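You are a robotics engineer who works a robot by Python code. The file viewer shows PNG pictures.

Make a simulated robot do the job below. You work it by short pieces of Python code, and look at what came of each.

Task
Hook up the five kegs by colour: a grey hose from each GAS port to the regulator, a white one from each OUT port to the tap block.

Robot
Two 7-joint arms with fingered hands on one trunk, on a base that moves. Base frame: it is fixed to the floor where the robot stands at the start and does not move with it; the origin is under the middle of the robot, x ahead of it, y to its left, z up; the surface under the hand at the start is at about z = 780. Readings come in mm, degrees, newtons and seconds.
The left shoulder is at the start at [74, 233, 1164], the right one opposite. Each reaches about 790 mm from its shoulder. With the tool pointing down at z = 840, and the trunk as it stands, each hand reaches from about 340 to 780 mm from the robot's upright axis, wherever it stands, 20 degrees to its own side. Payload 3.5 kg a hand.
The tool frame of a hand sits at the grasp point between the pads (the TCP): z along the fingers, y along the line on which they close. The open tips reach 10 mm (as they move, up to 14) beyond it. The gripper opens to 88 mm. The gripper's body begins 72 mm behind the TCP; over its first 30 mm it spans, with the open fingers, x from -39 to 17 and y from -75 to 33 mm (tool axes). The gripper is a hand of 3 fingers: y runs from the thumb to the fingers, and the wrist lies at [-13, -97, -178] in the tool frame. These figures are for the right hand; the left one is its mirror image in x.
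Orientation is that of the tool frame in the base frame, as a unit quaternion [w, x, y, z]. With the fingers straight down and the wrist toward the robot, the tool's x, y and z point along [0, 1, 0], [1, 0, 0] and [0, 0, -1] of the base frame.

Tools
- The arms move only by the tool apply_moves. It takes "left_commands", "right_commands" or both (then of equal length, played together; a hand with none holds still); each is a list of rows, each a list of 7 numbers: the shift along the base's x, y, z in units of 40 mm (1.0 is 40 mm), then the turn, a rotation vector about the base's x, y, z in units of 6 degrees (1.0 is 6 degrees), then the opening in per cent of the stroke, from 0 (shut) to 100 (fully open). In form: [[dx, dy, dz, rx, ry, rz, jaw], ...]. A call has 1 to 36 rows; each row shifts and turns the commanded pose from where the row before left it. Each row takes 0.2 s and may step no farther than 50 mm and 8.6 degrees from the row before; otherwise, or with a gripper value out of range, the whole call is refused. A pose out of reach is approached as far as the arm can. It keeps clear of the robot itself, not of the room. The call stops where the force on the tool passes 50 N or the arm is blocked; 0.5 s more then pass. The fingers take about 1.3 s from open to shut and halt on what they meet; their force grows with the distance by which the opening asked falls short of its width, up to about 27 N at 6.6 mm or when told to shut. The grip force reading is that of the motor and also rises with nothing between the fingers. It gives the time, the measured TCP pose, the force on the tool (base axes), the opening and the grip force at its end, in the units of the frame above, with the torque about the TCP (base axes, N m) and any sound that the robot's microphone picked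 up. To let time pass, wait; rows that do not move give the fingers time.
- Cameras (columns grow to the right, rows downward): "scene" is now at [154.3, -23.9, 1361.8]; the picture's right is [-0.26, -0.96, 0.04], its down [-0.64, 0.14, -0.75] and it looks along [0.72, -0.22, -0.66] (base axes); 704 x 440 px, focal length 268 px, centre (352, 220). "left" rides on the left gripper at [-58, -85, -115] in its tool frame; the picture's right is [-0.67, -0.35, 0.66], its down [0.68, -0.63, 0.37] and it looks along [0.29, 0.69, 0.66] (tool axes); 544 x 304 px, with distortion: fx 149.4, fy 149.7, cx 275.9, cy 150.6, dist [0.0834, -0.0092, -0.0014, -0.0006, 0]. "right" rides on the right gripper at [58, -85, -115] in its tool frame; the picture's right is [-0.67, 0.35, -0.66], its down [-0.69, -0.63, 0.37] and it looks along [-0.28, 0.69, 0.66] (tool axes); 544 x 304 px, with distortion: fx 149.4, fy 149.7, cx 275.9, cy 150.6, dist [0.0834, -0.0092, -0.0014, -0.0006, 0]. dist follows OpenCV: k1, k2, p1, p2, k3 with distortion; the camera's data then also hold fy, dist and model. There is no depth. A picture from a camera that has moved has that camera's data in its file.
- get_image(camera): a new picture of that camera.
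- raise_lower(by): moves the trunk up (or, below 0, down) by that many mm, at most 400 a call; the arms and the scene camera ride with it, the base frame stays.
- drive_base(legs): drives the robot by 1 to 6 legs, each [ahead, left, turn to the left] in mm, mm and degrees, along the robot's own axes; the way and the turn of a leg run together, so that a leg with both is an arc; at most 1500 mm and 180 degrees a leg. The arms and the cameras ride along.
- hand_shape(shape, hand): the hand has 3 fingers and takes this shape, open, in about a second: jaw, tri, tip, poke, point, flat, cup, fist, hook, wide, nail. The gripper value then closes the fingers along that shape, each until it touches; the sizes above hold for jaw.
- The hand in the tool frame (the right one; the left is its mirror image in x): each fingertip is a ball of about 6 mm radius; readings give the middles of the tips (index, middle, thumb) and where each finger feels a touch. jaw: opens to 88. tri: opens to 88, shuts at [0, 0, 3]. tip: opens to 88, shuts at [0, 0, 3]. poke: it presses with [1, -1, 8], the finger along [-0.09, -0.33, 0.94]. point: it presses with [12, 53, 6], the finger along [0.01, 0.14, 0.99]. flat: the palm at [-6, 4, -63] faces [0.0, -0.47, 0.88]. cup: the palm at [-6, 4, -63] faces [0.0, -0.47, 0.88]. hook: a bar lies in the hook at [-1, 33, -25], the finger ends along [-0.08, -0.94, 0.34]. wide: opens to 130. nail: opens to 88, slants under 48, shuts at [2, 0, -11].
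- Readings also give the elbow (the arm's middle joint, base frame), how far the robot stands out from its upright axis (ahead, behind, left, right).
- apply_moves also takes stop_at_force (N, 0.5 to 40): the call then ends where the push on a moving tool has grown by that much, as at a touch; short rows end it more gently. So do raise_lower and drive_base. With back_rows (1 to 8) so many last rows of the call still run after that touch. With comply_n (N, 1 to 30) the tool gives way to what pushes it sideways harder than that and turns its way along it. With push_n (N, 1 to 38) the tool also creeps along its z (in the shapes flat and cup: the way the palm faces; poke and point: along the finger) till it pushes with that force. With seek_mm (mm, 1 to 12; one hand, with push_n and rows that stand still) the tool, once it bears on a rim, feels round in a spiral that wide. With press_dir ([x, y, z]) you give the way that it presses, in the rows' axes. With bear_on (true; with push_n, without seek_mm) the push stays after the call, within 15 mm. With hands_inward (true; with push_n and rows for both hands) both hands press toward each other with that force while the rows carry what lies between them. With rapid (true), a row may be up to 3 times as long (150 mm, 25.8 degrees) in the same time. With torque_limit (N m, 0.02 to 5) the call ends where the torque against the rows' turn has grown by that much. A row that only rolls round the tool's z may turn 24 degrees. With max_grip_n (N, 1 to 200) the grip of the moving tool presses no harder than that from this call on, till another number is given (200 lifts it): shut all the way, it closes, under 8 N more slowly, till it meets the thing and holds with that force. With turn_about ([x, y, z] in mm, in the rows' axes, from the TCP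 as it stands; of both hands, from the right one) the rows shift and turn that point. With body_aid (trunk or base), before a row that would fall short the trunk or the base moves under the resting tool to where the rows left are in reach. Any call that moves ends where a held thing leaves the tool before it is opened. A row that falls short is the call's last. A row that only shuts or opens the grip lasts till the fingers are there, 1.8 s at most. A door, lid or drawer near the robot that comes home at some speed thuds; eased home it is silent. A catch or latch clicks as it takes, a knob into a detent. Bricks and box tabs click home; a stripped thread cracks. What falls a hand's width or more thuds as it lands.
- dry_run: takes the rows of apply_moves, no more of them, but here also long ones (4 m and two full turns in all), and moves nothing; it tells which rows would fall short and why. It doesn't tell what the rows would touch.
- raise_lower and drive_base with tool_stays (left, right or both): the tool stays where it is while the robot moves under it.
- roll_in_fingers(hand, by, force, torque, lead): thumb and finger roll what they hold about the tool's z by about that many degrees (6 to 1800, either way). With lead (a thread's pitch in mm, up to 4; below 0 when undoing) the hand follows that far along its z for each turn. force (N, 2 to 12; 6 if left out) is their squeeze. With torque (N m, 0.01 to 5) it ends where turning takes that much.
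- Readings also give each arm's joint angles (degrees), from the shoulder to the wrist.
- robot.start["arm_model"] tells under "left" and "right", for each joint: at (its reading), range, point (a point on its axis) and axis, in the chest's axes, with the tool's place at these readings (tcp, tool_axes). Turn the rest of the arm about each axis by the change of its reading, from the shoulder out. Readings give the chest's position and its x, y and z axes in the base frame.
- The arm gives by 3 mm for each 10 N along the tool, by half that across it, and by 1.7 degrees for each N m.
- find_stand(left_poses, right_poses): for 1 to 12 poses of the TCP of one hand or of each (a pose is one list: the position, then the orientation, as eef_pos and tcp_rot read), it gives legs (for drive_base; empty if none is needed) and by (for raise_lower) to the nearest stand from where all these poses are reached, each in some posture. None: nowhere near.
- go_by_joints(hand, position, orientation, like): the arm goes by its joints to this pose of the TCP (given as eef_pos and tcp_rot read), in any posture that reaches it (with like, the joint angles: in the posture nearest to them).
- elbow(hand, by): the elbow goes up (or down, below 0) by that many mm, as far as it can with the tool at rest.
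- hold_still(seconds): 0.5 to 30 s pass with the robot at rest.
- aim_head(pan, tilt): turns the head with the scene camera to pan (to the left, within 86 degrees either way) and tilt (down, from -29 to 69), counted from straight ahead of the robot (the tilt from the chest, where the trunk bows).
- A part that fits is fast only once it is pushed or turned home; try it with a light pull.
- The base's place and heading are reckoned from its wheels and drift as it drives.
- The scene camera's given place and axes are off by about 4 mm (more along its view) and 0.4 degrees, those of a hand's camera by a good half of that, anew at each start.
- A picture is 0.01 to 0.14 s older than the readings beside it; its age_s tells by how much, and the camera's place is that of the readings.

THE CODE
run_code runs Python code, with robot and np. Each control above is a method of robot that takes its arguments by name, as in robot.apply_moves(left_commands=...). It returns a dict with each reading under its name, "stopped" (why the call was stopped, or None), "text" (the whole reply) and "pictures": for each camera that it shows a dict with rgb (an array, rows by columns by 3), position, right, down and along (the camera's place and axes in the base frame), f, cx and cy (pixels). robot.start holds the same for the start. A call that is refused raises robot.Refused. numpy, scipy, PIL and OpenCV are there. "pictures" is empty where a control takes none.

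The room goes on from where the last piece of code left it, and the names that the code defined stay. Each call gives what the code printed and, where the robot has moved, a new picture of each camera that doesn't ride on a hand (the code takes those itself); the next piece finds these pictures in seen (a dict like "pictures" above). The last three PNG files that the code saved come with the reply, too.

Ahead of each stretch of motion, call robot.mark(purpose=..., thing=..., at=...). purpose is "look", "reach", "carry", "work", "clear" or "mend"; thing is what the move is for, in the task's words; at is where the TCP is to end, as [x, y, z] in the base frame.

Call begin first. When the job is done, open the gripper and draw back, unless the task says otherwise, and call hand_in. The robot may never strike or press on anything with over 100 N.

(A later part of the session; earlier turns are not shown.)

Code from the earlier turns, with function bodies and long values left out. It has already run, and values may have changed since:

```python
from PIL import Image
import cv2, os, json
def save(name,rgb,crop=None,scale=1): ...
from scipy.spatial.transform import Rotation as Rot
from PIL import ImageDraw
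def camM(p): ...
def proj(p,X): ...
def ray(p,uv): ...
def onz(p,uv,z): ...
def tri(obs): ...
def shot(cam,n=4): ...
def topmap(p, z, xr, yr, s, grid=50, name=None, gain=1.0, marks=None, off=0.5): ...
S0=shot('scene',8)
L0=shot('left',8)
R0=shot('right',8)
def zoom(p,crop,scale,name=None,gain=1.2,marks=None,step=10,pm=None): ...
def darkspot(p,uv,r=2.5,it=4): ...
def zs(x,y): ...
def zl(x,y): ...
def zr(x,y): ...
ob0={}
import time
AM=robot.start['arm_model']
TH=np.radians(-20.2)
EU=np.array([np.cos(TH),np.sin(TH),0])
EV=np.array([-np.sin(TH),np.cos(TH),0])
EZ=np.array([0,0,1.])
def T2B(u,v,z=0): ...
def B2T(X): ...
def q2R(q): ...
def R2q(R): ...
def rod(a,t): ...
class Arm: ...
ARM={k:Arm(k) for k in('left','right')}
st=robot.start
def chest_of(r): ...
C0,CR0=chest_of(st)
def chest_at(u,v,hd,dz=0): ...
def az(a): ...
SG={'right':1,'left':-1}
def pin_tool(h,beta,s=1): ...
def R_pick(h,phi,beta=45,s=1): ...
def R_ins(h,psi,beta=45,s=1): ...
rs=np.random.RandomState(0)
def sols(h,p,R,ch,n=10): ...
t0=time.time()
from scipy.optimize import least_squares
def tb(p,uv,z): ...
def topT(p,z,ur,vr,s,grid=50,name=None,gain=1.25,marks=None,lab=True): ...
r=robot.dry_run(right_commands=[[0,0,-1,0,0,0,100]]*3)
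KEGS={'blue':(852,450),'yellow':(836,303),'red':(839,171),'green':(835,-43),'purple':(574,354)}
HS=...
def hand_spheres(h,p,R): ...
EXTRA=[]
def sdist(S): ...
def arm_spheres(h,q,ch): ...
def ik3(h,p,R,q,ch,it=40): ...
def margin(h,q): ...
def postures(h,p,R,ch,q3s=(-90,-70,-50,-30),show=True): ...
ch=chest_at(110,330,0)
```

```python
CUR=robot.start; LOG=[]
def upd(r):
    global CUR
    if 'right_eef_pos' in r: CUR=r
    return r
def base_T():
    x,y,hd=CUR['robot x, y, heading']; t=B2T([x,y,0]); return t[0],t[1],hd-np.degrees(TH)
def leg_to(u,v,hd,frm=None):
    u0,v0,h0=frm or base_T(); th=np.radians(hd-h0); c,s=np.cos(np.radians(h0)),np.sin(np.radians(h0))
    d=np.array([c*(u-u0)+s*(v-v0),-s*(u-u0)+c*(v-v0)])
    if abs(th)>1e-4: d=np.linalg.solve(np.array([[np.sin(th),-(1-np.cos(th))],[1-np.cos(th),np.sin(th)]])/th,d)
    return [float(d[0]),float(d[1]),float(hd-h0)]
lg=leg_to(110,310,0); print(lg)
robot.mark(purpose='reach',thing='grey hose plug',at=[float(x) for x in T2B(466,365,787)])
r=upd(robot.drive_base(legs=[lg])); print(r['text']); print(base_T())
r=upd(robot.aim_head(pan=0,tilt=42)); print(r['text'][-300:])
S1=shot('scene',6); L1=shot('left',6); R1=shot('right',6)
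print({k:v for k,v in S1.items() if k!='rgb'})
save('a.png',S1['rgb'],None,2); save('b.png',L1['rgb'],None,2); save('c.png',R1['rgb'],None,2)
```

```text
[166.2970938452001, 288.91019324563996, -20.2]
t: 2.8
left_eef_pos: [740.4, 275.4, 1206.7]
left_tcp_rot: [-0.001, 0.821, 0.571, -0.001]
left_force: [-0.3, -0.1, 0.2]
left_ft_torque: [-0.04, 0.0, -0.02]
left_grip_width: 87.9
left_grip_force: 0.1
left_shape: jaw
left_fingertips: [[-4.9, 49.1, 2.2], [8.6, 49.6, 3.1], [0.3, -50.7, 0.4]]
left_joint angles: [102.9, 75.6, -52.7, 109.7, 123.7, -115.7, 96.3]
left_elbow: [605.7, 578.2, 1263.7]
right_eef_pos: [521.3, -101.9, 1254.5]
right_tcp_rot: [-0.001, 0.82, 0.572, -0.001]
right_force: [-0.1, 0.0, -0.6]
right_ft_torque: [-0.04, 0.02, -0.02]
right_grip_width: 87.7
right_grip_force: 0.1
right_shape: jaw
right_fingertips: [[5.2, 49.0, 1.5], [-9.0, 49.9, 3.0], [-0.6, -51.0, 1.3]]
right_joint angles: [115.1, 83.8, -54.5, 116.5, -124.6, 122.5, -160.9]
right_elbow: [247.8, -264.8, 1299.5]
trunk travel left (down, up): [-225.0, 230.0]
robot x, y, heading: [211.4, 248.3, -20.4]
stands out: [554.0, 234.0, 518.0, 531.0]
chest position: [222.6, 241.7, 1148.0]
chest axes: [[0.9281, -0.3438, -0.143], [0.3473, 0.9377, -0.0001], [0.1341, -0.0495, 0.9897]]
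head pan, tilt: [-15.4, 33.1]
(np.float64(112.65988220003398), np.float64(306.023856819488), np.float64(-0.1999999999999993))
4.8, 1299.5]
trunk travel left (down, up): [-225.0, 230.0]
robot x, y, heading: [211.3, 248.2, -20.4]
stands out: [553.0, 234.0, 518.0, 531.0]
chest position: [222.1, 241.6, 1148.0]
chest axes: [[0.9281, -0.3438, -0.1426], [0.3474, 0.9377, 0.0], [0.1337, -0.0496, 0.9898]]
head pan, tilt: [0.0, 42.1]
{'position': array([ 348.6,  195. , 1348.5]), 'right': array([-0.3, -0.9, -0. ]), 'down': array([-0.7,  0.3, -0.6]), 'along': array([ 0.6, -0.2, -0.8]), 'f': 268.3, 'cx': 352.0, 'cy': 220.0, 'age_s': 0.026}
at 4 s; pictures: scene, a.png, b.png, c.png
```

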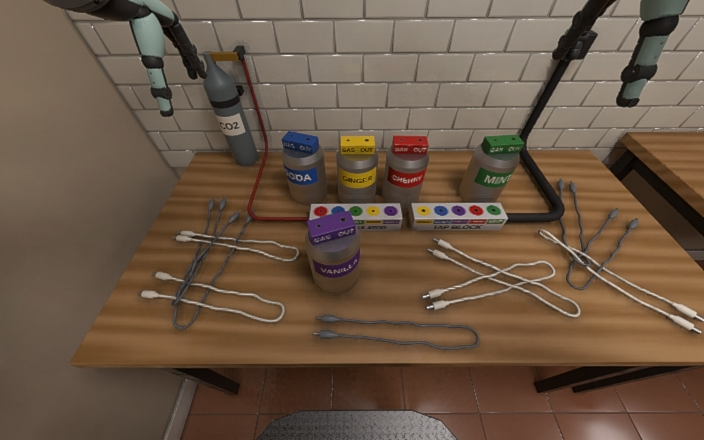

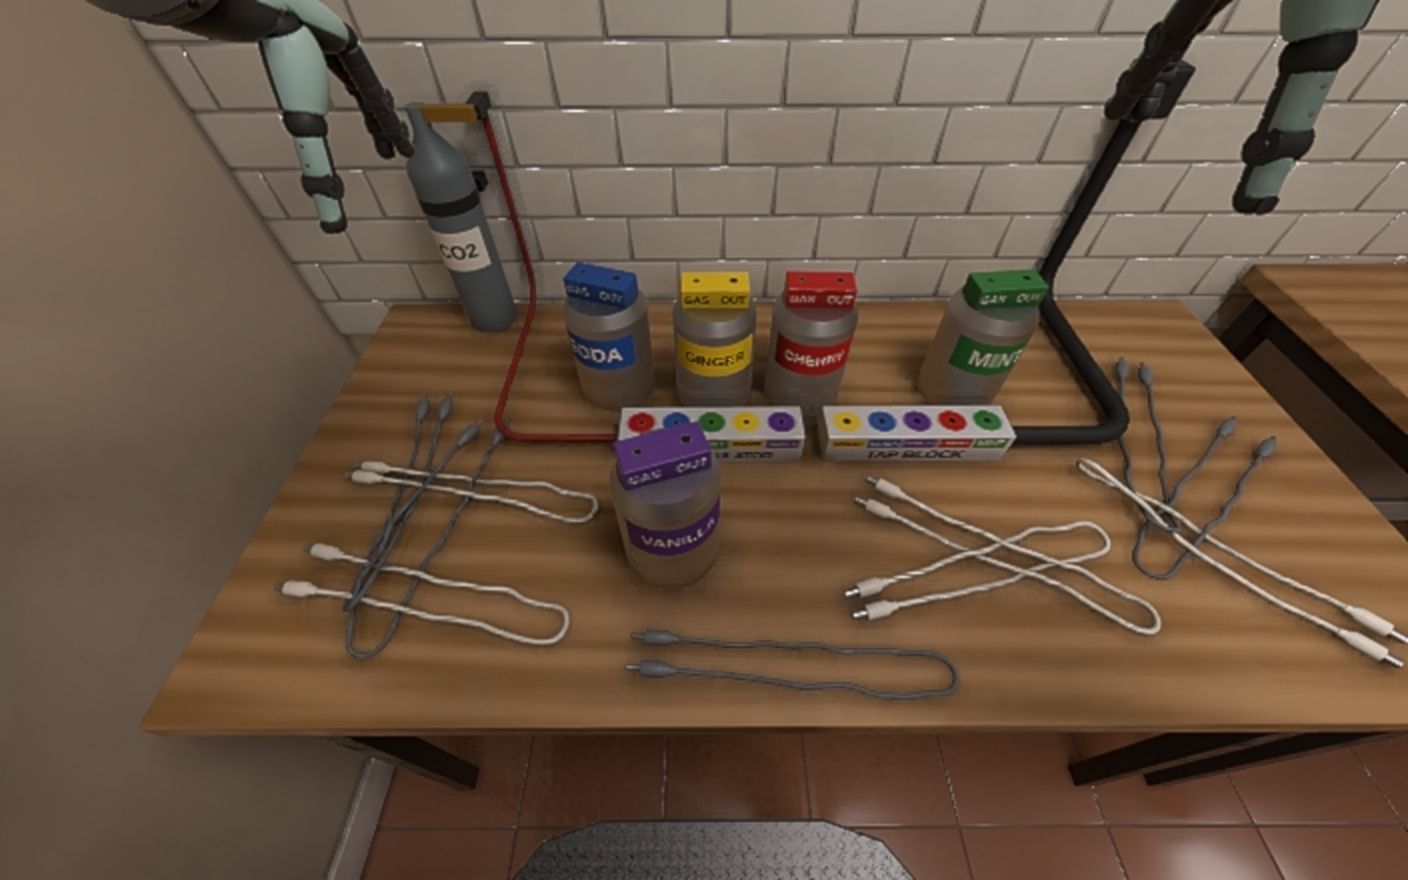

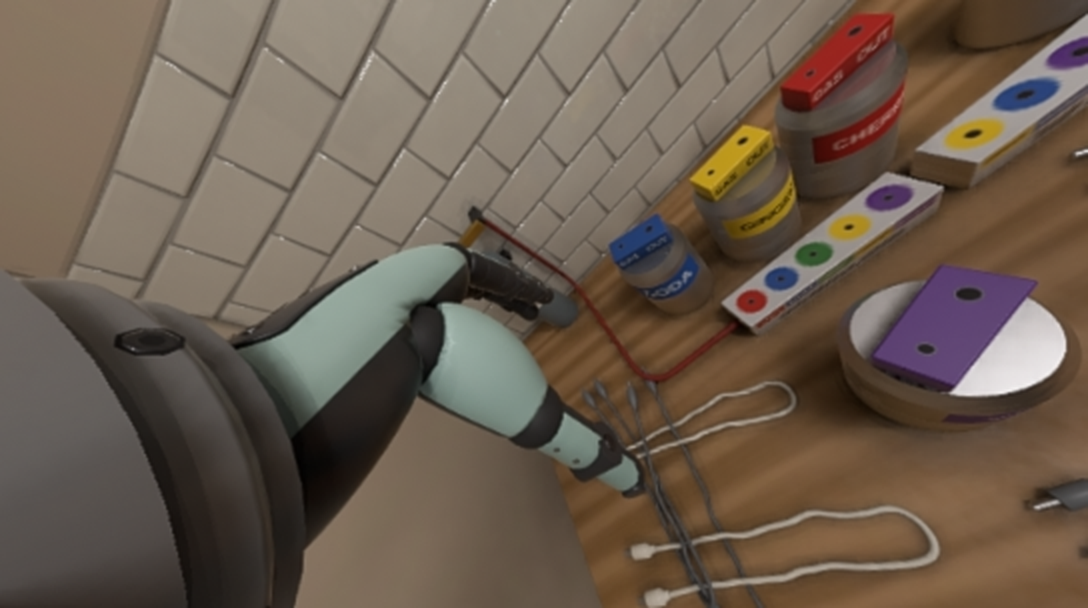

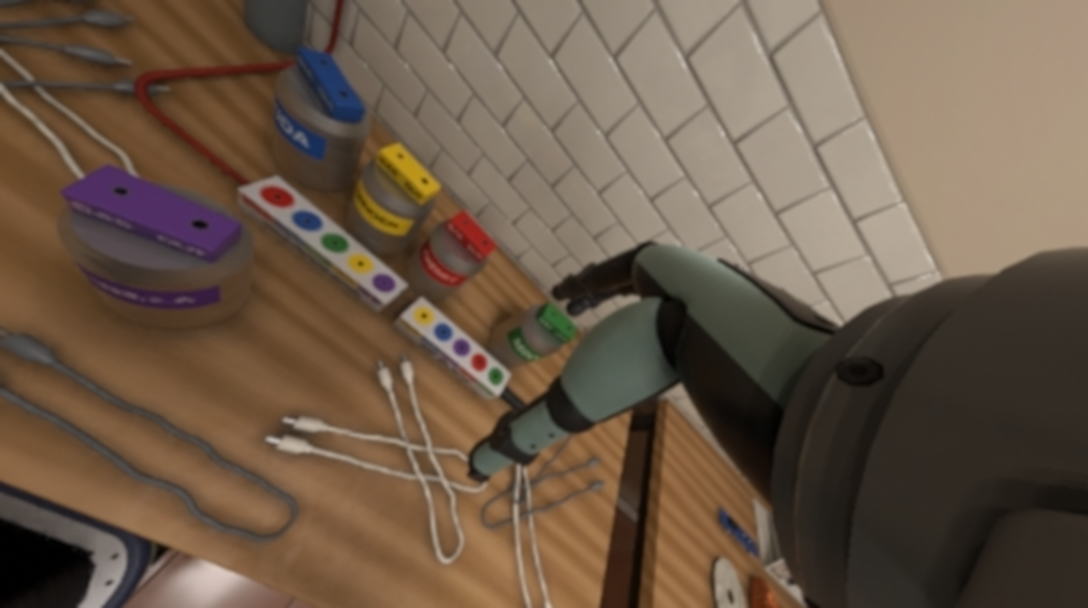

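```python
np.set_printoptions(suppress=True,linewidth=170,precision=2)
COLS=['blue','yellow','red','green','purple']
RORD=['red','blue','green','yellow','purple']; TORD=['yellow','blue','purple','red','green']
STAND=1; STPOS={0:np.array([0,0,0.]),1:np.array([211.3,248.2,0])}
for p,c,s in((S0,'scene',0),(L0,'left',0),(R0,'right',0),(S1,'scene',1),(L1,'left',1),(R1,'right',1)): p['cam']=c; p['stand']=s
_shot=shot
def shot(cam,n=4):
    p=_shot(cam,n); p['cam']=cam; p['stand']=STAND; p['cur']={k:v for k,v in CUR.items() if k not in('pictures','text')}; return p
CAL={c:np.zeros(7) for c in('scene','left','right')}   # rot(deg), trans(mm), df(%)
STC={0:np.zeros(3),1:np.zeros(3)}                       # dx,dy,dth(deg)
def st2w(X,s,stc=None):
    d=(stc or STC)[s]; R=rod(EZ,np.radians(d[2])); return (np.asarray(X,float)-STPOS[s])@R.T+STPOS[s]+np.array([d[0],d[1],0])
def w2st(X,s=None):
    s=STAND if s is None else s; d=STC[s]; R=rod(EZ,np.radians(d[2])); return (np.asarray(X,float)-STPOS[s]-np.array([d[0],d[1],0]))@R+STPOS[s]
def Rst(s=None): return rod(EZ,np.radians(STC[STAND if s is None else s][2]))
def cor(p,cal=None,stc=None,world=True,extra=None):
    c=(cal or CAL)[p['cam']].copy()
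    if extra is not None: c[:6]+=extra
    M=camM(p); pos=np.asarray(p['position'],float)+M.T@c[3:6]; M=Rot.from_rotvec(np.radians(c[:3])).as_matrix().T@M
    if world:
        pos=st2w(pos,p['stand'],stc); M=M@rod(EZ,np.radians((stc or STC)[p['stand']][2])).T
    q=dict(p); q.update(position=pos,right=M[0],down=M[1],along=M[2],f=p['f']*(1+c[6]/100),fy=p.get('fy',p['f'])*(1+c[6]/100)); return q
LM={}
for k,o in ob0.items():
    LM[k]=tri(o[-2:])[0] if len(o)>1 else onz(S0,o[0][1],968)
OBS=[(p,k,np.array(uv),0.4) for k,o in ob0.items() for p,uv in o]
ZT=780.
def BA(verbose=True):
    global ZK,ZB
    names=sorted({o[1] for o in OBS}); cams=['scene','left','right']; sts=[s for s in STC if s>0]
    pics=[]; 
    for o in OBS:
        if not any(o[0] is p for p in pics): pics.append(o[0])
    grp=[[o for o in OBS if o[0] is p] for p in pics]
    li=[np.array([names.index(o[1]) for o in g]) for g in grp]; uvs=[np.array([o[2] for o in g]) for g in grp]; sg=[np.array([o[3] for o in g])[:,None] for g in grp]
    x0=np.r_[np.concatenate([CAL[c] for c in cams]),np.concatenate([STC[s] for s in sts]),np.concatenate([LM[k] for k in names])]
    def unp(x):
        cal={c:x[7*i:7*i+7] for i,c in enumerate(cams)}; stc={0:np.zeros(3)}
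        for i,s in enumerate(sts): stc[s]=x[21+3*i:24+3*i]
        return cal,stc,x[21+3*len(sts):].reshape(-1,3)
    ik_=[i for i,k in enumerate(names) if k[0] in'GO']; ib=[i for i,k in enumerate(names) if k[0] in'RT']
    def res(x,per=False):
        cal,stc,X=unp(x); r=[]
        for p,l,uv,s in zip(pics,li,uvs,sg): r.append(((proj(cor(p,cal,stc),X[l])-uv)/s).ravel())
        if per: return r
        r=[np.sign(a)*np.sqrt(2*4*(np.sqrt(1+a*a/4)-1)) for a in r]
        for c in cams:
            k=1 if c=='scene' else .6
            r.append(cal[c]/np.array([.4*k,.4*k,.4*k,4*k,4*k,6*k,0.3]))
        prev=np.zeros(3)
        for s in sts: r.append(stc[s]/np.array([25,25,1.5]))
        r.append((X[ik_,2]-X[ik_,2].mean())/0.1); r.append((X[ib,2]-X[ib,2].mean())/0.1)
        for b,od in(('R',RORD),('T',TORD)):
            Y=X[[names.index(b+c) for c in od]]; r.append((np.diff(Y,2,axis=0)/0.05).ravel())
        d=np.array([np.linalg.norm(X[names.index('G'+c)]-X[names.index('O'+c)]) for c in COLS]); r.append((d-d.mean())/0.1)
        iz=[i for i,k in enumerate(names) if k[0]=='z']
        if iz: r.append((X[iz,2]-X[iz,2].mean())/0.3)
        return np.concatenate(r)
    sol=least_squares(res,x0,max_nfev=15,x_scale='jac'); cal,stc,X=unp(sol.x)
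    CAL.update(cal); STC.update(stc)
    for k,v in zip(names,X): LM[k]=v
    if verbose:
        print('rms',[(p['cam'][0]+str(p['stand']),len(s),round(float(np.sqrt(np.mean((a.reshape(-1,2)*s)**2))),2)) for p,a,s in zip(pics,res(sol.x,True),sg)][-12:])
        for c in cams: print(c,CAL[c])
        print({s:STC[s] for s in sts[-3:]})
def patch(pw,X,half,s):
    n=int(2*half*s); g=(np.arange(n)+.5)/s-half; A,B=np.meshgrid(g,g,indexing='ij')
    P=X+A.ravel()[:,None]*EU+B.ravel()[:,None]*EV; uv=proj(pw,P).astype(np.float32)-0.5
    H,W=pw['rgb'].shape[:2]
    if uv.min()<0 or uv[:,0].max()>W-1 or uv[:,1].max()>H-1: return None,A,B
    return cv2.remap(np.asarray(pw['rgb'],np.float32),uv[:,0].reshape(n,n),uv[:,1].reshape(n,n),cv2.INTER_CUBIC),A,B
def find_port(pw,k,search=8,X=None):
    X=LM[k] if X is None else X
    if k[0] in'RT':
        a,A,B=patch(pw,X,22+search,2)
        if a is None: return None
        g=a.min(2); Rr=np.hypot(A,B); n=g.shape[0]; m=int(22*2); c=n//2
        ker=np.where(Rr<16.5,-1.,np.where(Rr<21,1.,0))[c-m:c+m,c-m:c+m].astype(np.float32); ker[ker<0]/=(ker<0).sum(); ker[ker>0]/=(ker>0).sum()
        sc=cv2.matchTemplate(g,ker,cv2.TM_CCORR); i,j=np.unravel_index(sc.argmax(),sc.shape); c0=np.array([(i-(sc.shape[0]-1)/2)/2,(j-(sc.shape[1]-1)/2)/2])
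        from scipy.ndimage import map_coordinates
        an=np.linspace(0,2*np.pi,48,endpoint=False); rr=np.arange(10,22.1,0.5)
        for it in range(2):
            pa=c0[0]+np.outer(np.cos(an),rr); pb=c0[1]+np.outer(np.sin(an),rr)
            pr=map_coordinates(g,[(pa+22+search)*2-.5,(pb+22+search)*2-.5],order=1,mode='nearest')
            lo=np.median(pr[:,:4]); hi=np.median(pr[:,-4:].max(1))
            if hi-lo<25: return None
            fr=np.clip((hi-pr)/(hi-lo),0,1); e=np.full(48,np.nan)
            for t in range(48):
                w=np.where((fr[t,:-1]>=.5)&(fr[t,1:]<.5))[0]
                if len(w)==1 and fr[t,:3].min()>0.7: w=w[0]; e[t]=rr[w]+.5*(fr[t,w]-.5)/(fr[t,w]-fr[t,w+1])
            ok=~np.isnan(e)
            if ok.sum()<30: return None
            Mx=np.c_[np.ones(48),np.cos(an),np.sin(an)]
            for t in range(3):
                co=np.linalg.lstsq(Mx[ok],e[ok],rcond=None)[0]; rs_=np.abs(Mx@co-e); ok=ok&(rs_<max(0.8,2*np.nanmedian(rs_[ok])))
            c0=c0+co[1:]
        if ok.sum()<28 or not 14<co[0]<20: return None
        return X+c0[0]*EU+c0[1]*EV,co[0]
    a,A,B=patch(pw,X,9+search,3)
    if a is None: return None
    g=a.max(2); Rr=np.hypot(A,B); n=g.shape[0]; m=27; c=n//2
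    ker=np.where(Rr<4,-1.,np.where((Rr<9)&(Rr>6),1.,0))[c-m:c+m,c-m:c+m].astype(np.float32); ker[ker<0]/=(ker<0).sum(); ker[ker>0]/=(ker>0).sum()
    sc=cv2.matchTemplate(g,ker,cv2.TM_CCORR); i,j=np.unravel_index(sc.argmax(),sc.shape); c0=np.array([(i-(sc.shape[0]-1)/2)/3,(j-(sc.shape[1]-1)/2)/3])
    for it in range(3):
        d=np.hypot(A-c0[0],B-c0[1]); ring=g[(d>7)&(d<9)]; bg=np.median(ring); w=np.clip(bg-g,0,None)*(d<7); w=np.clip(w-.3*w.max(),0,None)
        if w.sum()==0: return None
        c0=np.array([(w*A).sum(),(w*B).sum()])/w.sum()
    con=(bg-g[d<2].mean())/bg
    col=a[(d>7)&(d<9)].mean(0)
    if con<0.1 or ring.std()>0.45*(bg-g[d<2].mean()) or (col.max()-col.min())/col.max()<0.35: return None
    return X+c0[0]*EU+c0[1]*EV,con
USED=set()
def add_obs(p,search=8,skip=(),show=True,only=None):
    global OBS
    OBS=[o for o in OBS if not(o[0] is p and o[1][0] in'GORT')]; pw=cor(p); out={}
    for k in LM:
        if k[0] not in'GORT' or k in skip or k in USED or (only and k not in only): continue
        f=find_port(pw,k,search)
        if f is None: continue
        OBS.append((p,k,proj(pw,f[0])[0],0.25 if k[0] in'RT' else 0.3)); out[k]=tuple(float(x) for x in np.round(np.r_[B2T(f[0]-LM[k])[:2],f[1]],1))
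    if show: print(p['cam'],p['stand'],out)
    return out
STC[1]=np.zeros(3); BA()
for p in(S1,L1,R1): add_obs(p,12)
```

```text
rms [('s0', 19, 0.09), ('l0', 18, 0.1), ('r0', 18, 0.18)]
scene [ 0.14 -0.31  0.32 -1.01 -3.17 -5.68 -0.11]
left [0.04 0.03 0.2  0.88 0.05 1.89 0.04]
right [ 0.06  0.07 -0.28 -0.29  0.42 -0.16 -0.02]
{1: array([ 0., -0.,  0.])}
scene 1 {'Gblue': (-3.3, -11.4, 0.3), 'Oblue': (-3.6, -11.4, 0.5), 'Gyellow': (-3.5, -10.5, 0.5), 'Oyellow': (-3.9, -10.6, 0.7), 'Gred': (-5.3, -9.7, 0.3), 'Ored': (-4.7, -10.0, 0.5), 'Ogreen': (-5.7, -9.2, 0.6), 'Gpurple': (-3.6, -9.0, 0.6), 'Opurple': (-4.0, -9.2, 0.7), 'Rred': (-3.3, -9.7, 17.3), 'Rgreen': (-3.5, -9.9, 17.3), 'Ryellow': (-4.0, -9.2, 17.1), 'Rpurple': (-4.3, -9.4, 17.4), 'Tyellow': (-4.8, -9.1, 17.1), 'Tblue': (-5.2, -9.1, 17.4), 'Tpurple': (-5.4, -8.9, 17.5), 'Tred': (-5.5, -8.8, 17.3), 'Tgreen': (-5.4, -8.6, 17.6)}
left 1 {'Gblue': (-5.9, -10.5, 0.3), 'Oblue': (-6.6, -11.0, 0.5), 'Gyellow': (-6.0, -9.5, 0.6), 'Oyellow': (-6.1, -9.4, 0.7), 'Gred': (-7.6, -8.6, 0.4), 'Ored': (-6.4, -8.5, 0.6), 'Gpurple': (-4.8, -8.8, 0.7), 'Opurple': (-5.0, -9.0, 0.7), 'Rred': (-5.6, -8.6, 17.6), 'Rblue': (-5.6, -8.6, 17.6), 'Rgreen': (-5.6, -8.5, 17.7), 'Ryellow': (-5.8, -8.3, 17.3), 'Rpurple': (-5.7, -8.2, 17.7), 'Tyellow': (-5.7, -7.8, 17.4)}
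right 1 {'Gblue': (1.5, -6.5, 0.2), 'Oblue': (0.8, -7.4, 0.3), 'Gyellow': (1.1, -7.1, 0.3), 'Oyellow': (0.6, -7.5, 0.4), 'Gred': (-0.6, -7.8, 0.1), 'Ored': (1.0, -7.8, 0.2), 'Ogreen': (-0.1, -8.7, 0.1), 'Gpurple': (0.2, -6.0, 0.7), 'Opurple': (-0.1, -6.4, 0.8), 'Rred': (0.1, -6.6, 16.8), 'Rblue': (-0.0, -6.9, 16.7), 'Rgreen': (0.1, -7.2, 16.9), 'Ryellow': (-0.1, -7.1, 16.5), 'Rpurple': (-0.5, -7.5, 16.7), 'Tyellow': (-0.5, -7.4, 16.5), 'Tblue': (-0.7, -7.7, 16.3), 'Tpurple': (-0.8, -7.6, 16.4), 'Tred': (-0.8, -8.0, 16.2), 'Tgreen': (-0.9, -7.9, 16.3)}
at 4 s; pictures: none, as the robot has not moved
```

```python
t0=time.time(); BA(); 
for p in(S0,L0,R0,S1,L1,R1): add_obs(p,4,show=False)
BA(); print(time.time()-t0)
for k in LM: print(k,B2T(LM[k]).round(1))
ims=[topT(cor(p),787,(400,700),(40,420),1.8,grid=20) for p in(S1,R1,L0,S0)]
W=ims[0].width;H=ims[0].height; im=Image.new('RGB',(2*W,2*H))
for i,a in enumerate(ims): im.paste(a,((i%2)*W,(i//2)*H))
im.save('a.png')
```

```text
rms [('s0', 19, 0.11), ('l0', 18, 0.26), ('r0', 18, 0.46), ('s1', 18, 0.07), ('l1', 14, 0.17), ('r1', 19, 0.2)]
scene [ 0.02 -0.27  0.13 -2.49 -6.34 -4.49 -0.13]
left [ 0.09  0.27  0.14 -0.7  -1.14  3.73  0.18]
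right [ 0.21  0.16 -0.3  -2.41  2.7  -0.76 -0.16]
{1: array([3.37, 3.61, 0.26])}
rms [('s0', 19, 0.08), ('l0', 16, 0.2), ('r0', 16, 0.32), ('s1', 19, 0.07), ('l1', 14, 0.23), ('r1', 20, 0.27)]
scene [-0.   -0.24  0.16 -3.27 -6.16 -4.95 -0.09]
left [ 0.06  0.33  0.2  -1.37 -0.87  4.5   0.09]
right [ 0.27  0.17 -0.23 -2.78  3.4  -1.01 -0.11]
{1: array([3.59, 4.19, 0.23])}
2.8576951026916504
Gblue [850.8 466.9 977.4]
Oblue [836.3 423.6 977.4]
Gyellow [830.5 325.2 977.4]
Oyellow [830.8 279.6 977.4]
Gred [833.  195.3 977.4]
Ored [831.1 149.8 977.4]
Ggreen [830.2 -33.  977.4]
Ogreen [834.7 -78.3 977.4]
Gpurple [564.6 374.9 977.4]
Opurple [579.2 331.7 977.4]
Rred [725.9 397.8 834.6]
Rblue [726.2 352.2 834.6]
Rgreen [726.5 306.6 834.6]
Ryellow [726.8 261.  834.6]
Rpurple [727.1 215.5 834.6]
Tyellow [727.6 130.4 834.6]
Tblue [728.   84.8 834.6]
Tpurple [728.5  39.2 834.6]
Tred [729.   -6.4 834.5]
Tgreen [729.4 -52.1 834.5]
at 4 s; pictures: a.png
```

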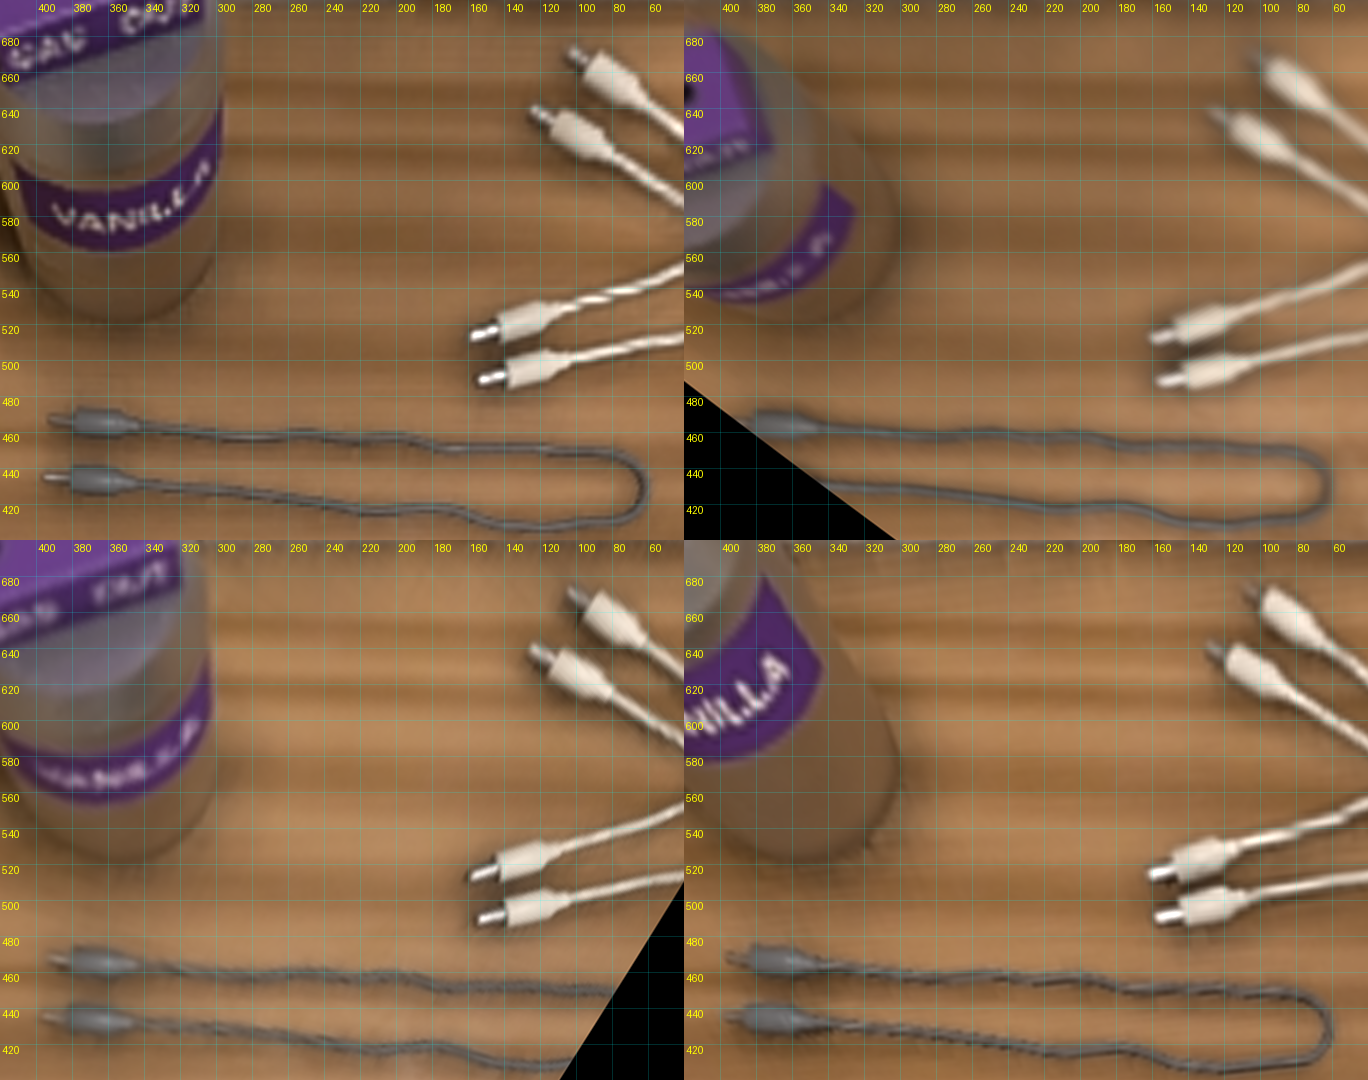

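```python
def BA(verbose=True,last=None):
    names=sorted({o[1] for o in OBS}); cams=['scene','left','right']; sts=[s for s in STC if s>0]
    pics=[]
    for o in OBS:
        if not any(o[0] is p for p in pics): pics.append(o[0])
    grp=[[o for o in OBS if o[0] is p] for p in pics]
    li=[np.array([names.index(o[1]) for o in g]) for g in grp]; uvs=[np.array([o[2] for o in g]) for g in grp]; sg=[np.array([o[3] for o in g])[:,None] for g in grp]
    n1=21+3*len(sts); n2=n1+3*len(names)
    x0=np.r_[np.concatenate([CAL[c] for c in cams]),np.concatenate([STC[s] for s in sts]),np.concatenate([LM[k] for k in names]),np.concatenate([p.get('ex',np.zeros(6)) for p in pics])]
    def unp(x):
        cal={c:x[7*i:7*i+7] for i,c in enumerate(cams)}; stc={0:np.zeros(3)}
        for i,s in enumerate(sts): stc[s]=x[21+3*i:24+3*i]
        return cal,stc,x[n1:n2].reshape(-1,3),x[n2:].reshape(-1,6)
    ik_=[i for i,k in enumerate(names) if k[0] in'GO']; ib=[i for i,k in enumerate(names) if k[0] in'RT']; iz=[i for i,k in enumerate(names) if k[0]=='z']
    def rpic(i,x,raw=False):
        cal,stc,X,ex=unp(x); a=((proj(cor(pics[i],cal,stc,extra=ex[i]),X[li[i]])-uvs[i])/sg[i]).ravel()
        return a if raw else np.sign(a)*np.sqrt(8*(np.sqrt(1+a*a/4)-1))
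    def rpri(x):
        cal,stc,X,ex=unp(x); r=[]
        for c in cams:
            k=1 if c=='scene' else .6
            r.append(cal[c]/np.array([.3*k,.3*k,.3*k,3*k,3*k,6*k,0.2]))
        for s in sts: r.append(stc[s]/np.array([40,40,2.5]))
        r.append((ex/np.array([.1,.1,.1,.5,.5,.5])).ravel())
        r.append((X[ik_,2]-X[ik_,2].mean())/0.1); r.append((X[ib,2]-X[ib,2].mean())/0.1)
        for b,od in(('R',RORD),('T',TORD)):
            Y=X[[names.index(b+c) for c in od]]; r.append((np.diff(Y,2,axis=0)/0.05).ravel())
        d=np.array([np.linalg.norm(X[names.index('G'+c)]-X[names.index('O'+c)]) for c in COLS]); r.append((d-d.mean())/0.1)
        if iz: r.append((X[iz,2]-X[iz,2].mean())/0.5)
        for k,(z,s) in ZPRI.items(): r.append([(X[names.index(k),2]-z)/s])
        return np.concatenate(r)
    def res(x): return np.concatenate([rpic(i,x) for i in range(len(pics))]+[rpri(x)])
    def jac(x):
        Js=[]; e=1e-4
        for i,p in enumerate(pics):
            r0=rpic(i,x); J=np.zeros((len(r0),len(x))); ci=cams.index(p['cam'])
            idx=list(range(7*ci,7*ci+7))+list(range(n2+6*i,n2+6*i+6))
            if p['stand']>0: si=sts.index(p['stand']); idx+=list(range(21+3*si,24+3*si))
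            for j in idx: y=x.copy(); y[j]+=e; J[:,j]=(rpic(i,y)-r0)/e
            for a in range(3):
                y=x.copy(); y[n1+a:n2:3]+=e; d=((rpic(i,y)-r0)/e).reshape(-1,2)
                for m,l in enumerate(li[i]): J[2*m:2*m+2,n1+3*l+a]=d[m]
            Js.append(J)
        r0=rpri(x); J=np.zeros((len(r0),len(x)))
        for j in range(len(x)): y=x.copy(); y[j]+=e; J[:,j]=(rpri(y)-r0)/e
        return np.vstack(Js+[J])
    x=x0
    for it in range(6):
        J=jac(x); r=res(x); dx=np.linalg.solve(J.T@J+1e-6*np.eye(len(x)),-J.T@r); t=1
        while (res(x+t*dx)**2).sum()>(r**2).sum() and t>.05: t/=2
        x=x+t*dx
        if np.abs(dx).max()<0.02: break
    cal,stc,X,ex=unp(x); CAL.update(cal); STC.update(stc)
    for k,v in zip(names,X): LM[k]=v
    for p,e in zip(pics,ex): p['ex']=e
    if verbose:
        print('rms',[(p['cam'][0]+str(p['stand']),len(sg[i]),round(float(np.sqrt(np.mean((rpic(i,x,True).reshape(-1,2)*sg[i])**2))),2)) for i,p in enumerate(pics)][-10:])
        for c in cams: print(c,CAL[c])
        print({s:STC[s] for s in sts[-3:]}); print('ex',ex[-3:]); print('z keg/block/plug',X[ik_,2].mean().round(1),X[ib,2].mean().round(1),X[iz,2].mean().round(1) if iz else None)
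ZPRI={}
def cw(p): return cor(p,extra=p.get('ex'))
def white_blob(pw,X,r=14):
    for it in range(3):
        a,A,B=patch(pw,X,24,2)
        if a is None: return None
        g=a.min(2); w=np.clip(g-(np.median(g)+g.max())/2,0,None)
        w=cv2.GaussianBlur(np.clip(w/ (w.max()*.5),0,1),(0,0),8); w=w*(np.hypot(A,B)<r); w=np.clip(w-.8*w.max(),0,None)
        X=X+(w*A).sum()/w.sum()*EU+(w*B).sum()/w.sum()*EV
    return X
for k,uv in(('zW1a',(521,130)),('zW1b',(495,126)),('zW2a',(626,100)),('zW2b',(655,80)),('zW4a',(560,742)),('zW4b',(515,748)),('zW3a',(452,-365)),('zW3b',(478,-390))):
    LM[k]=T2B(uv[0],uv[1],795); OBS=[o for o in OBS if o[1]!=k]
    for p in(S0,L0,R0,S1,L1,R1):
        if k[:3]=='zW4' and p in () : continue
        if k[:3]=='zW4' and not(p is S0 or p is S1 or p is L1): continue
        if k[:3]=='zW3' and not(p is S0 or p is S1): continue
        X=white_blob(cw(p),LM[k])
        if X is not None: OBS.append((p,k,proj(cw(p),X)[0],0.4)); print(k,p['cam'],p['stand'],B2T(X)[:2].round(1),end=' | ')
    print()
BA()
for k in LM: print(k,B2T(LM[k]).round(1),end='; ')
def curq(h): return np.array(CUR[h+'_joint angles'],float)
def curP(h): return np.array(CUR[h+'_eef_pos'],float),q2R(CUR[h+'_tcp_rot'])
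def simjoint(h,q0,q1,ch=None,n=12,show=True):
    ch=ch or chest_of(CUR); C,CR=ch; P=[];D=[]
    for t in np.linspace(0,1,n+1):
        q=q0+(q1-q0)*t; S,Ps=arm_spheres(h,q,ch); p=C+CR@ARM[h].fk(q)[0]; P.append(p); d=sdist(S); D.append(d)
        if show: print(B2T(p).round(0),d)
    P=np.array(P); e=P[-1]-P[0]; t=np.clip((P-P[0])@e/(e@e),0,1); dev=np.linalg.norm(P-P[0]-t[:,None]*e,axis=1).max()
    return dev,min(P[0,2],P[-1,2])-P[:,2].min(),min(D)
Rg=R_pick('right',88); pg=T2B(464,364,796); pre=pg-70*Rg[:,2]
qs=postures('right',pre,Rg,chest_of(CUR))
for q in qs: print(simjoint('right',curq('right'),q,show=False))
```

```text
zW1a scene 0 [521.6 126. ] | zW1a left 0 [519.5 130.2] | zW1a right 0 [516.7 129.9] | zW1a scene 1 [521.4 120.9] | zW1a right 1 [518.9 131. ] | 
zW1b scene 0 [494.5 124.7] | zW1b left 0 [493.7 126.1] | zW1b right 0 [490.7 125.5] | zW1b scene 1 [494.8 116.5] | zW1b right 1 [492.7 126.9] | 
zW2a scene 0 [620.8 101.6] | zW2a left 0 [620.8 100. ] | zW2a right 0 [617.8  99.3] | zW2a scene 1 [619.   97.4] | zW2a right 1 [619.7  99.1] | 
zW2b scene 0 [650.6  82.2] | zW2b left 0 [650.5  81. ] | zW2b right 0 [647.1  80.1] | zW2b scene 1 [650.5  81. ] | zW2b right 1 [649.1  79.9] | 
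zW4a scene 0 [560.8 756.3] | zW4a scene 1 [561.  755.7] | zW4a left 1 [559.9 755.6] | 
zW4b scene 0 [515.9 766.6] | zW4b scene 1 [515.7 765.5] | 
zW3a scene 0 [ 446.9 -375. ] | 
zW3b scene 0 [ 469.1 -402.7] | 
rms [('s0', 27, 0.25), ('l0', 20, 0.17), ('r0', 20, 0.11), ('s1', 25, 0.62), ('l1', 15, 0.08), ('r1', 24, 0.17)]
scene [ 0.09 -0.19  0.27 -2.86 -3.97 -5.85 -0.09]
left [ 0.04  0.09  0.12  0.01 -0.28  2.32  0.04]
right [ 0.07  0.02 -0.29 -0.63  1.96 -0.46  0.09]
{1: array([5.17, 6.13, 0.12])}
ex [[ 0.02 -0.02 -0.02  0.02 -0.04 -0.02]
 [ 0.07 -0.03 -0.03 -0.23 -0.03  0.26]
 [-0.07 -0.02 -0.11 -0.11  0.39 -0.02]]
z keg/block/plug 975.7 831.9 796.3
Gblue [853.8 467.6 975.7]; Oblue [839.  424.2 975.7]; Gyellow [832.9 325.3 975.7]; Oyellow [833.1 279.5 975.7]; Gred [835.2 194.6 975.7]; Ored [833.2 148.9 975.7]; Ggreen [831.  -34.5 975.7]; Ogreen [835.4 -80.1 975.7]; Gpurple [565.5 375.5 975.7]; Opurple [580.1 332.1 975.7]; Rred [728.1 398.6 831.9]; Rblue [728.3 352.8 831.9]; Rgreen [728.5 307.  831.9]; Ryellow [728.8 261.1 831.9]; Rpurple [729.  215.3 831.9]; Tyellow [729.3 129.7 831.9]; Tblue [729.6  83.9 831.9]; Tpurple [729.8  38.  831.9]; Tred [730.   -7.8 831.9]; Tgreen [730.2 -53.6 831.9]; zW1a [518.4 129.  796.4]; zW1b [492.2 125.2 796.3]; zW2a [618.4  99.7 796.2]; zW2b [648.4  81.2 796.2]; zW4a [561.2 755.9 796.3]; zW4b [516.1 765.5 796.3]; zW3a [ 443.2 -373.4  796.3]; zW3b [ 465.1 -400.1  796.3];     [ 60.  47. -90. 133. 154.  73. -61.] m10 elbow [ 402.  -95. 1023.] clear 36 purple 0
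    [ 60.  47. -90. 133.  14. -73. 160.] m10 elbow [ 402.  -95. 1023.] clear 36 purple 0
    [ 40.  44. -70. 133. 159.  71. -83.] m5 elbow [ 336. -103.  954.] clear 36 purple 0
    [ 40.  44. -70. 133.  18. -71. 137.] m11 elbow [ 337. -103.  954.] clear 36 purple 0
    [  19.   32.  -50.  132.  164.   72. -111.] m0 elbow [248. -69. 884.] clear 36 purple 0
    [ 20.  32. -50. 132.  24. -72. 109.] m11 elbow [248. -70. 885.] clear 36 purple 0
    [  -2.    3.  -30.  131.  167.   78. -155.] m-3 elbow [131.  60. 843.] clear 36 purple 0
    [ -2.   3. -30. 131.  31. -78.  69.] m12 elbow [131.  59. 843.] clear 36 purple 0
(np.float64(223.18051818152213), np.float64(0.0), (10.974804232061981, 'purple', 0))
(np.float64(148.77078777169433), np.float64(0.0), (3.7868720397923568, 'purple', 1))
(np.float64(216.23154533595388), np.float64(0.0), (18.36961286459096, 'purple', 0))
(np.float64(155.92538443031276), np.float64(0.0), (0.7527127743673958, 'purple', 0))
(np.float64(218.23165803219095), np.float64(0.0), (36.12688491896691, 'purple', 0))
(np.float64(173.87067545475182), np.float64(0.0), (-2.3487101733084543, 'purple', 0))
(np.float64(220.53210885060463), np.float64(0.0), (36.079297872539456, 'purple', 0))
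(np.float64(208.84244626413096), np.float64(0.0), (-1.7785491219975853, 'purple', 0))
at 4 s; pictures: none, as the robot has not moved
```

```python
OBS=[o for o in OBS if not(o[0] is S1 and o[1] in('zW1a','zW1b','zW2a'))]
BA()
ZT=790.
def setkegs():
    for c in COLS: KEGS[c]=tuple(B2T(w2st((LM['G'+c]+LM['O'+c])/2))[:2])
setkegs()
for P in (T2B(450,240,900),T2B(460,200,900),T2B(440,260,890)):
    qs=postures('right',P,Rg,chest_of(CUR),q3s=(-80,-65))
    for q in qs:
        if q[5]<0: print(simjoint('right',curq('right'),q,show=False))
robot.mark(purpose='reach',thing='grey hose plug',at=[float(x) for x in w2st(pg)])
r=upd(robot.hand_shape(shape='tip',hand='right')); print(r['right_fingertips'],r['right_grip_width'])
p=shot('right',3); save('a.png',p['rgb'],None,2)
zoom(shot('scene',3),(504,0,704,130),5,'b.png',gain=1.5)
```

```text
rms [('s0', 27, 0.3), ('l0', 20, 0.07), ('r0', 20, 0.08), ('s1', 22, 0.07), ('l1', 15, 0.06), ('r1', 24, 0.13)]
scene [ 0.   -0.23  0.2  -2.04 -4.81 -6.72 -0.05]
left [0.08 0.1  0.12 0.05 0.08 2.87 0.01]
right [ 0.05  0.04 -0.31 -0.67  1.95 -0.57  0.09]
{1: array([4.99, 5.35, 0.19])}
ex [[-0.   -0.03 -0.02  0.02 -0.08 -0.04]
 [ 0.06 -0.03 -0.03 -0.24 -0.08  0.16]
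 [-0.08 -0.02 -0.1  -0.17  0.36  0.  ]]
z keg/block/plug 975.2 831.1 794.1
    [ 54.  67. -80. 147. 163.  65. -65.] m-3 elbow [ 347. -173. 1072.] clear 86 purple 0
    [ 54.  67. -80. 147.  18. -65. 151.] m-3 elbow [ 347. -173. 1072.] clear 86 purple 0
    [ 41.  64. -65. 147. 169.  66. -78.] m-4 elbow [ 315. -176. 1030.] clear 86 purple 0
    [ 41.  64. -65. 147.  25. -66. 138.] m-3 elbow [ 315. -176. 1030.] clear 86 purple 0
(np.float64(139.08648992990524), np.float64(0.0), (56.33627743353789, 'purple', 0))
(np.float64(148.5963841232794), np.float64(0.0), (57.17950247222052, 'purple', 0))
    [ 54.  77. -80. 147. 166.  52. -59.] m-2 elbow [ 316. -201. 1108.] clear 114 purple 0
    [ 54.  77. -80. 147.  13. -52. 149.] m-2 elbow [ 316. -201. 1108.] clear 114 purple 0
    [ 41.  75. -65. 146. 173.  52. -70.] m-8 elbow [ 293. -205. 1076.] clear 114 purple 0
    [ 41.  75. -65. 146.  21. -52. 137.] m-2 elbow [ 293. -205. 1076.] clear 114 purple 0
(np.float64(123.3164581969423), np.float64(0.0), (81.02650126269063, 'purple', 0))
(np.float64(132.4933778492083), np.float64(0.0), (82.31528216319848, 'purple', 0))
    [ 52.  61. -80. 147. 159.  71. -68.] m-2 elbow [ 354. -156. 1042.] clear 78 purple 0
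    [ 52.  61. -80. 147.  18. -71. 151.] m-2 elbow [ 354. -156. 1042.] clear 78 purple 0
    [ 38.  57. -65. 146. 164.  72. -83.] m-2 elbow [ 314. -157.  996.] clear 78 purple 0
    [ 38.  57. -65. 146.  24. -72. 137.] m-2 elbow [ 315. -157.  996.] clear 78 purple 0
(np.float64(144.77178365317135), np.float64(0.0), (45.86399652337495, 'purple', 0))
(np.float64(153.49715097404192), np.float64(0.0), (45.323225575357675, 'purple', 0))
[[0.4, 47.9, 2.2], [-8.2, -2.1, -35.3], [-0.6, -51.0, 1.3]] 85.5
at 5 s; pictures: scene, a.png, b.png
```

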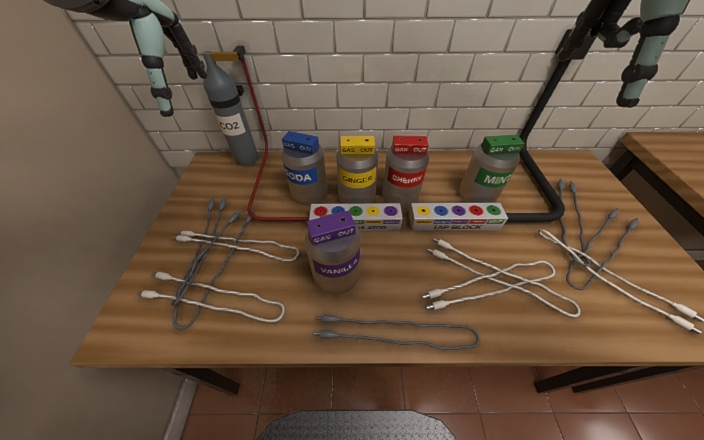

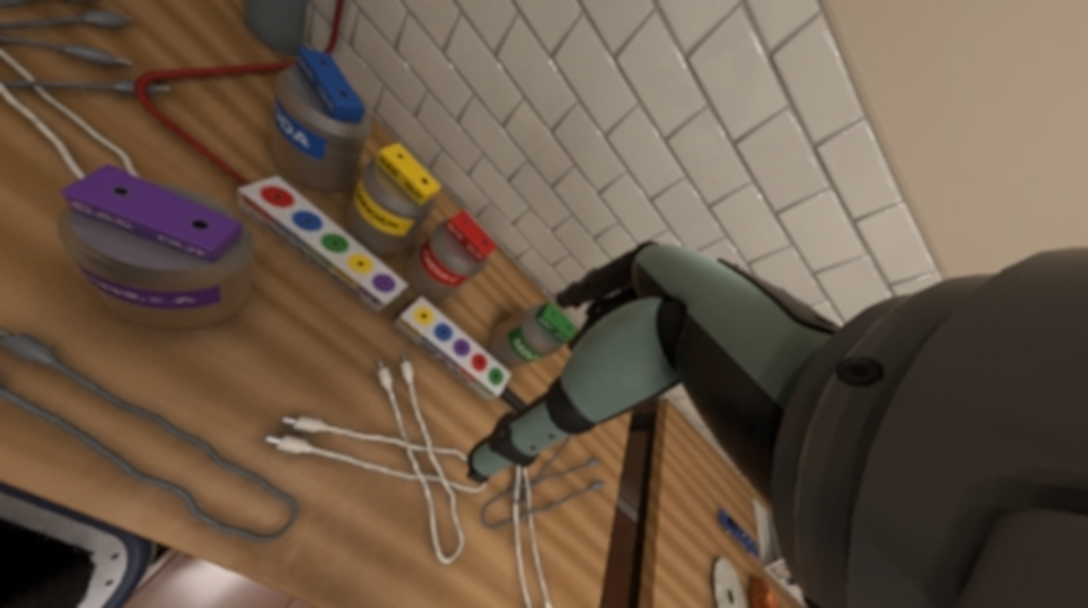

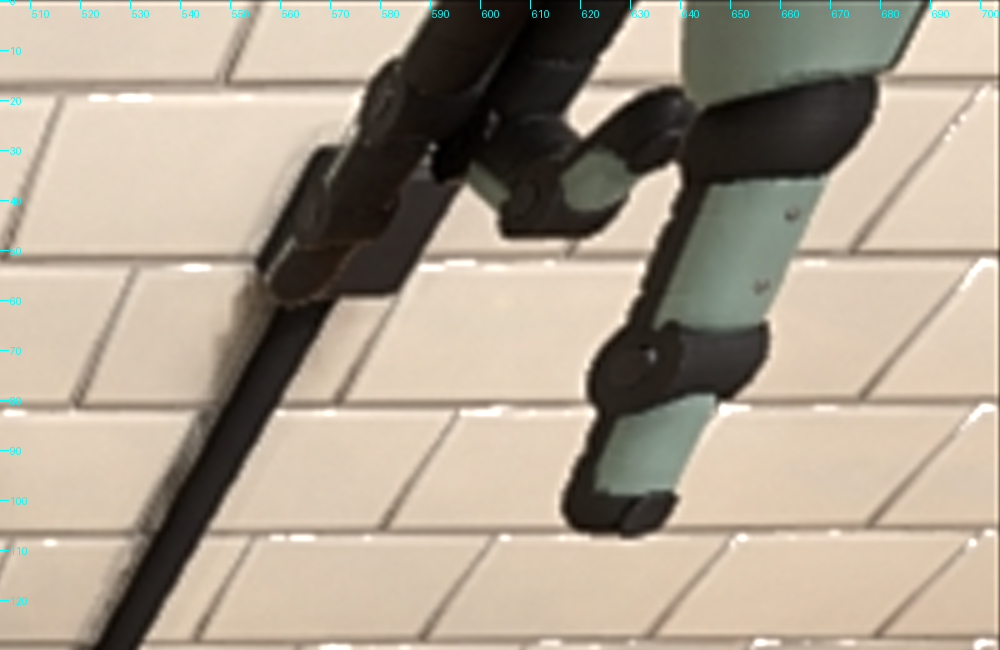

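```python
def sdist(S):
    T=B2T(st2w(S[:,:3],STAND)); r=S[:,3]; D={}
    def box(lo,hi):
        q=np.maximum(np.array(lo)-T,T-np.array(hi)); return np.linalg.norm(np.maximum(q,0),axis=1)+np.minimum(q.max(1),0)-r
    def cyl(u,v,rad,top):
        a=np.hypot(T[:,0]-u,T[:,1]-v)-rad; b=T[:,2]-top; return np.hypot(np.maximum(a,0),np.maximum(b,0))+np.minimum(np.maximum(a,b),0)-r
    D['table']=box((378,-525,740),(1060,852,ZT))
    D['wall']=1050-T[:,0]-r; D['lwall']=950-T[:,1]-r
    D['reg']=box((701,190,780),(756,425,832)); D['tap']=box((702,-79,780),(757,156,832))
    for k,(u,v) in KEGS.items(): D[k]=np.minimum(cyl(u,v,56,948),cyl(u,v,44,976))
    D['co2']=cyl(1000,675,45,1130)
    D['bpipe']=np.minimum(box((715,-275,780),(745,-78,825)),box((715,-278,780),(1060,-245,825)))
    D['rpipe']=np.minimum(box((720,425,780),(736,600,818)),box((720,585,780),(1060,601,818)))
    for i,e in enumerate(EXTRA): D['post%d'%i]=cyl(*e)
    k=min(D,key=lambda k:D[k].min()); return round(float(D[k].min())),k,int(D[k].argmin())
def setkegs():
    for c in COLS: KEGS[c]=tuple(B2T((LM['G'+c]+LM['O'+c])/2)[:2])
setkegs()
for P,ph,be in ((T2B(450,320,850),88,45),(T2B(440,325,860),88,45),(T2B(450,300,860),88,45),(T2B(445,335,870),88,45),(T2B(470,280,860),88,45)):
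    R_=R_pick('right',ph,be); print(B2T(P))
    qs=postures('right',w2st(P),R_,chest_of(CUR),q3s=(-85,-70),show=False)
    for q in qs:
        if q[5]<0: print(q.round(0),simjoint('right',curq('right'),q,n=24,show=False))
```

```text
[450. 320. 850.]
[ 54.  47. -85. 136.  15. -76. 155.] (np.float64(150.32285192656607), np.float64(0.0), (6, 'purple', 0))
[ 38.  44. -70. 136.  18. -74. 137.] (np.float64(155.60449303233247), np.float64(0.0), (2, 'purple', 0))
[440. 325. 860.]
[ 54.  46. -85. 138.  17. -80. 156.] (np.float64(153.15248483215066), np.float64(0.0), (16, 'purple', 0))
[ 38.  42. -70. 138.  19. -78. 138.] (np.float64(157.78548861345715), np.float64(0.0), (13, 'purple', 0))
[450. 300. 860.]
[ 54.  52. -85. 139.  15. -73. 155.] (np.float64(147.367830685886), np.float64(0.0), (16, 'purple', 0))
[ 39.  49. -70. 139.  19. -72. 138.] (np.float64(153.48218171341375), np.float64(0.0), (15, 'purple', 0))
[445. 335. 870.]
[ 57.  44. -85. 138.  20. -82. 158.] (np.float64(156.99209927865843), np.float64(0.0), (16, 'purple', 0))
[ 41.  41. -70. 138.  22. -81. 140.] (np.float64(161.97086710771225), np.float64(0.0), (10, 'purple', 0))
[470. 280. 860.]
[ 56.  57. -85. 138.  14. -66. 154.] (np.float64(141.81605366698662), np.float64(0.0), (13, 'purple', 0))
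[ 42.  55. -70. 138.  19. -65. 138.] (np.float64(149.63114458698735), np.float64(0.0), (16, 'purple', 0))
at 5 s; pictures: none, as the robot has not moved
```

```python
for P,ph,be in ((T2B(470,210,860),88,45),(T2B(480,190,870),88,45),(T2B(460,230,860),75,45),(T2B(460,230,880),65,45),(T2B(455,250,870),70,50)):
    R_=R_pick('right',ph,be); print(B2T(P),ph)
    qs=postures('right',w2st(P),R_,chest_of(CUR),q3s=(-85,-70),show=False)
    for q in qs:
        if q[5]<0: print(q.round(0),simjoint('right',curq('right'),q,n=24,show=False))
```

```text
[470. 210. 860.] 88
[ 53.  73. -85. 140.   4. -49. 152.] (np.float64(120.55982875776577), np.float64(0.0), (59, 'purple', 0))
[ 40.  71. -70. 140.  12. -49. 139.] (np.float64(128.00971515358847), np.float64(0.0), (62, 'purple', 0))
[480. 190. 870.] 88
[ 54.  78. -85. 140.   4. -43. 152.] (np.float64(114.3761759578347), np.float64(0.0), (73, 'purple', 0))
[ 42.  77. -70. 140.  12. -43. 139.] (np.float64(122.13069425572202), np.float64(0.0), (77, 'purple', 0))
[460. 230. 860.] 75
[ 49.  62. -85. 145.  11. -80. 166.] (np.float64(153.62528080989298), np.float64(0.0), (42, 'purple', 0))
[ 35.  60. -70. 144.  13. -77. 153.] (np.float64(156.939362914781), np.float64(0.0), (45, 'purple', 0))
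[460. 230. 880.] 65
[  51.   56.  -85.  148.   21. -103.  179.] (np.float64(180.2429316239056), np.float64(0.0), (40, 'purple', 0))
[  36.   54.  -70.  148.   20. -100.  164.] (np.float64(181.38131117675152), np.float64(0.0), (46, 'purple', 0))
[455. 250. 870.] 70
[  54.   52.  -85.  146.   27. -104.  174.] (np.float64(186.8113463372698), np.float64(0.0), (25, 'purple', 0))
[  38.   49.  -70.  146.   26. -102.  158.] (np.float64(188.18911053774278), np.float64(0.0), (31, 'purple', 0))
at 5 s; pictures: none, as the robot has not moved
```

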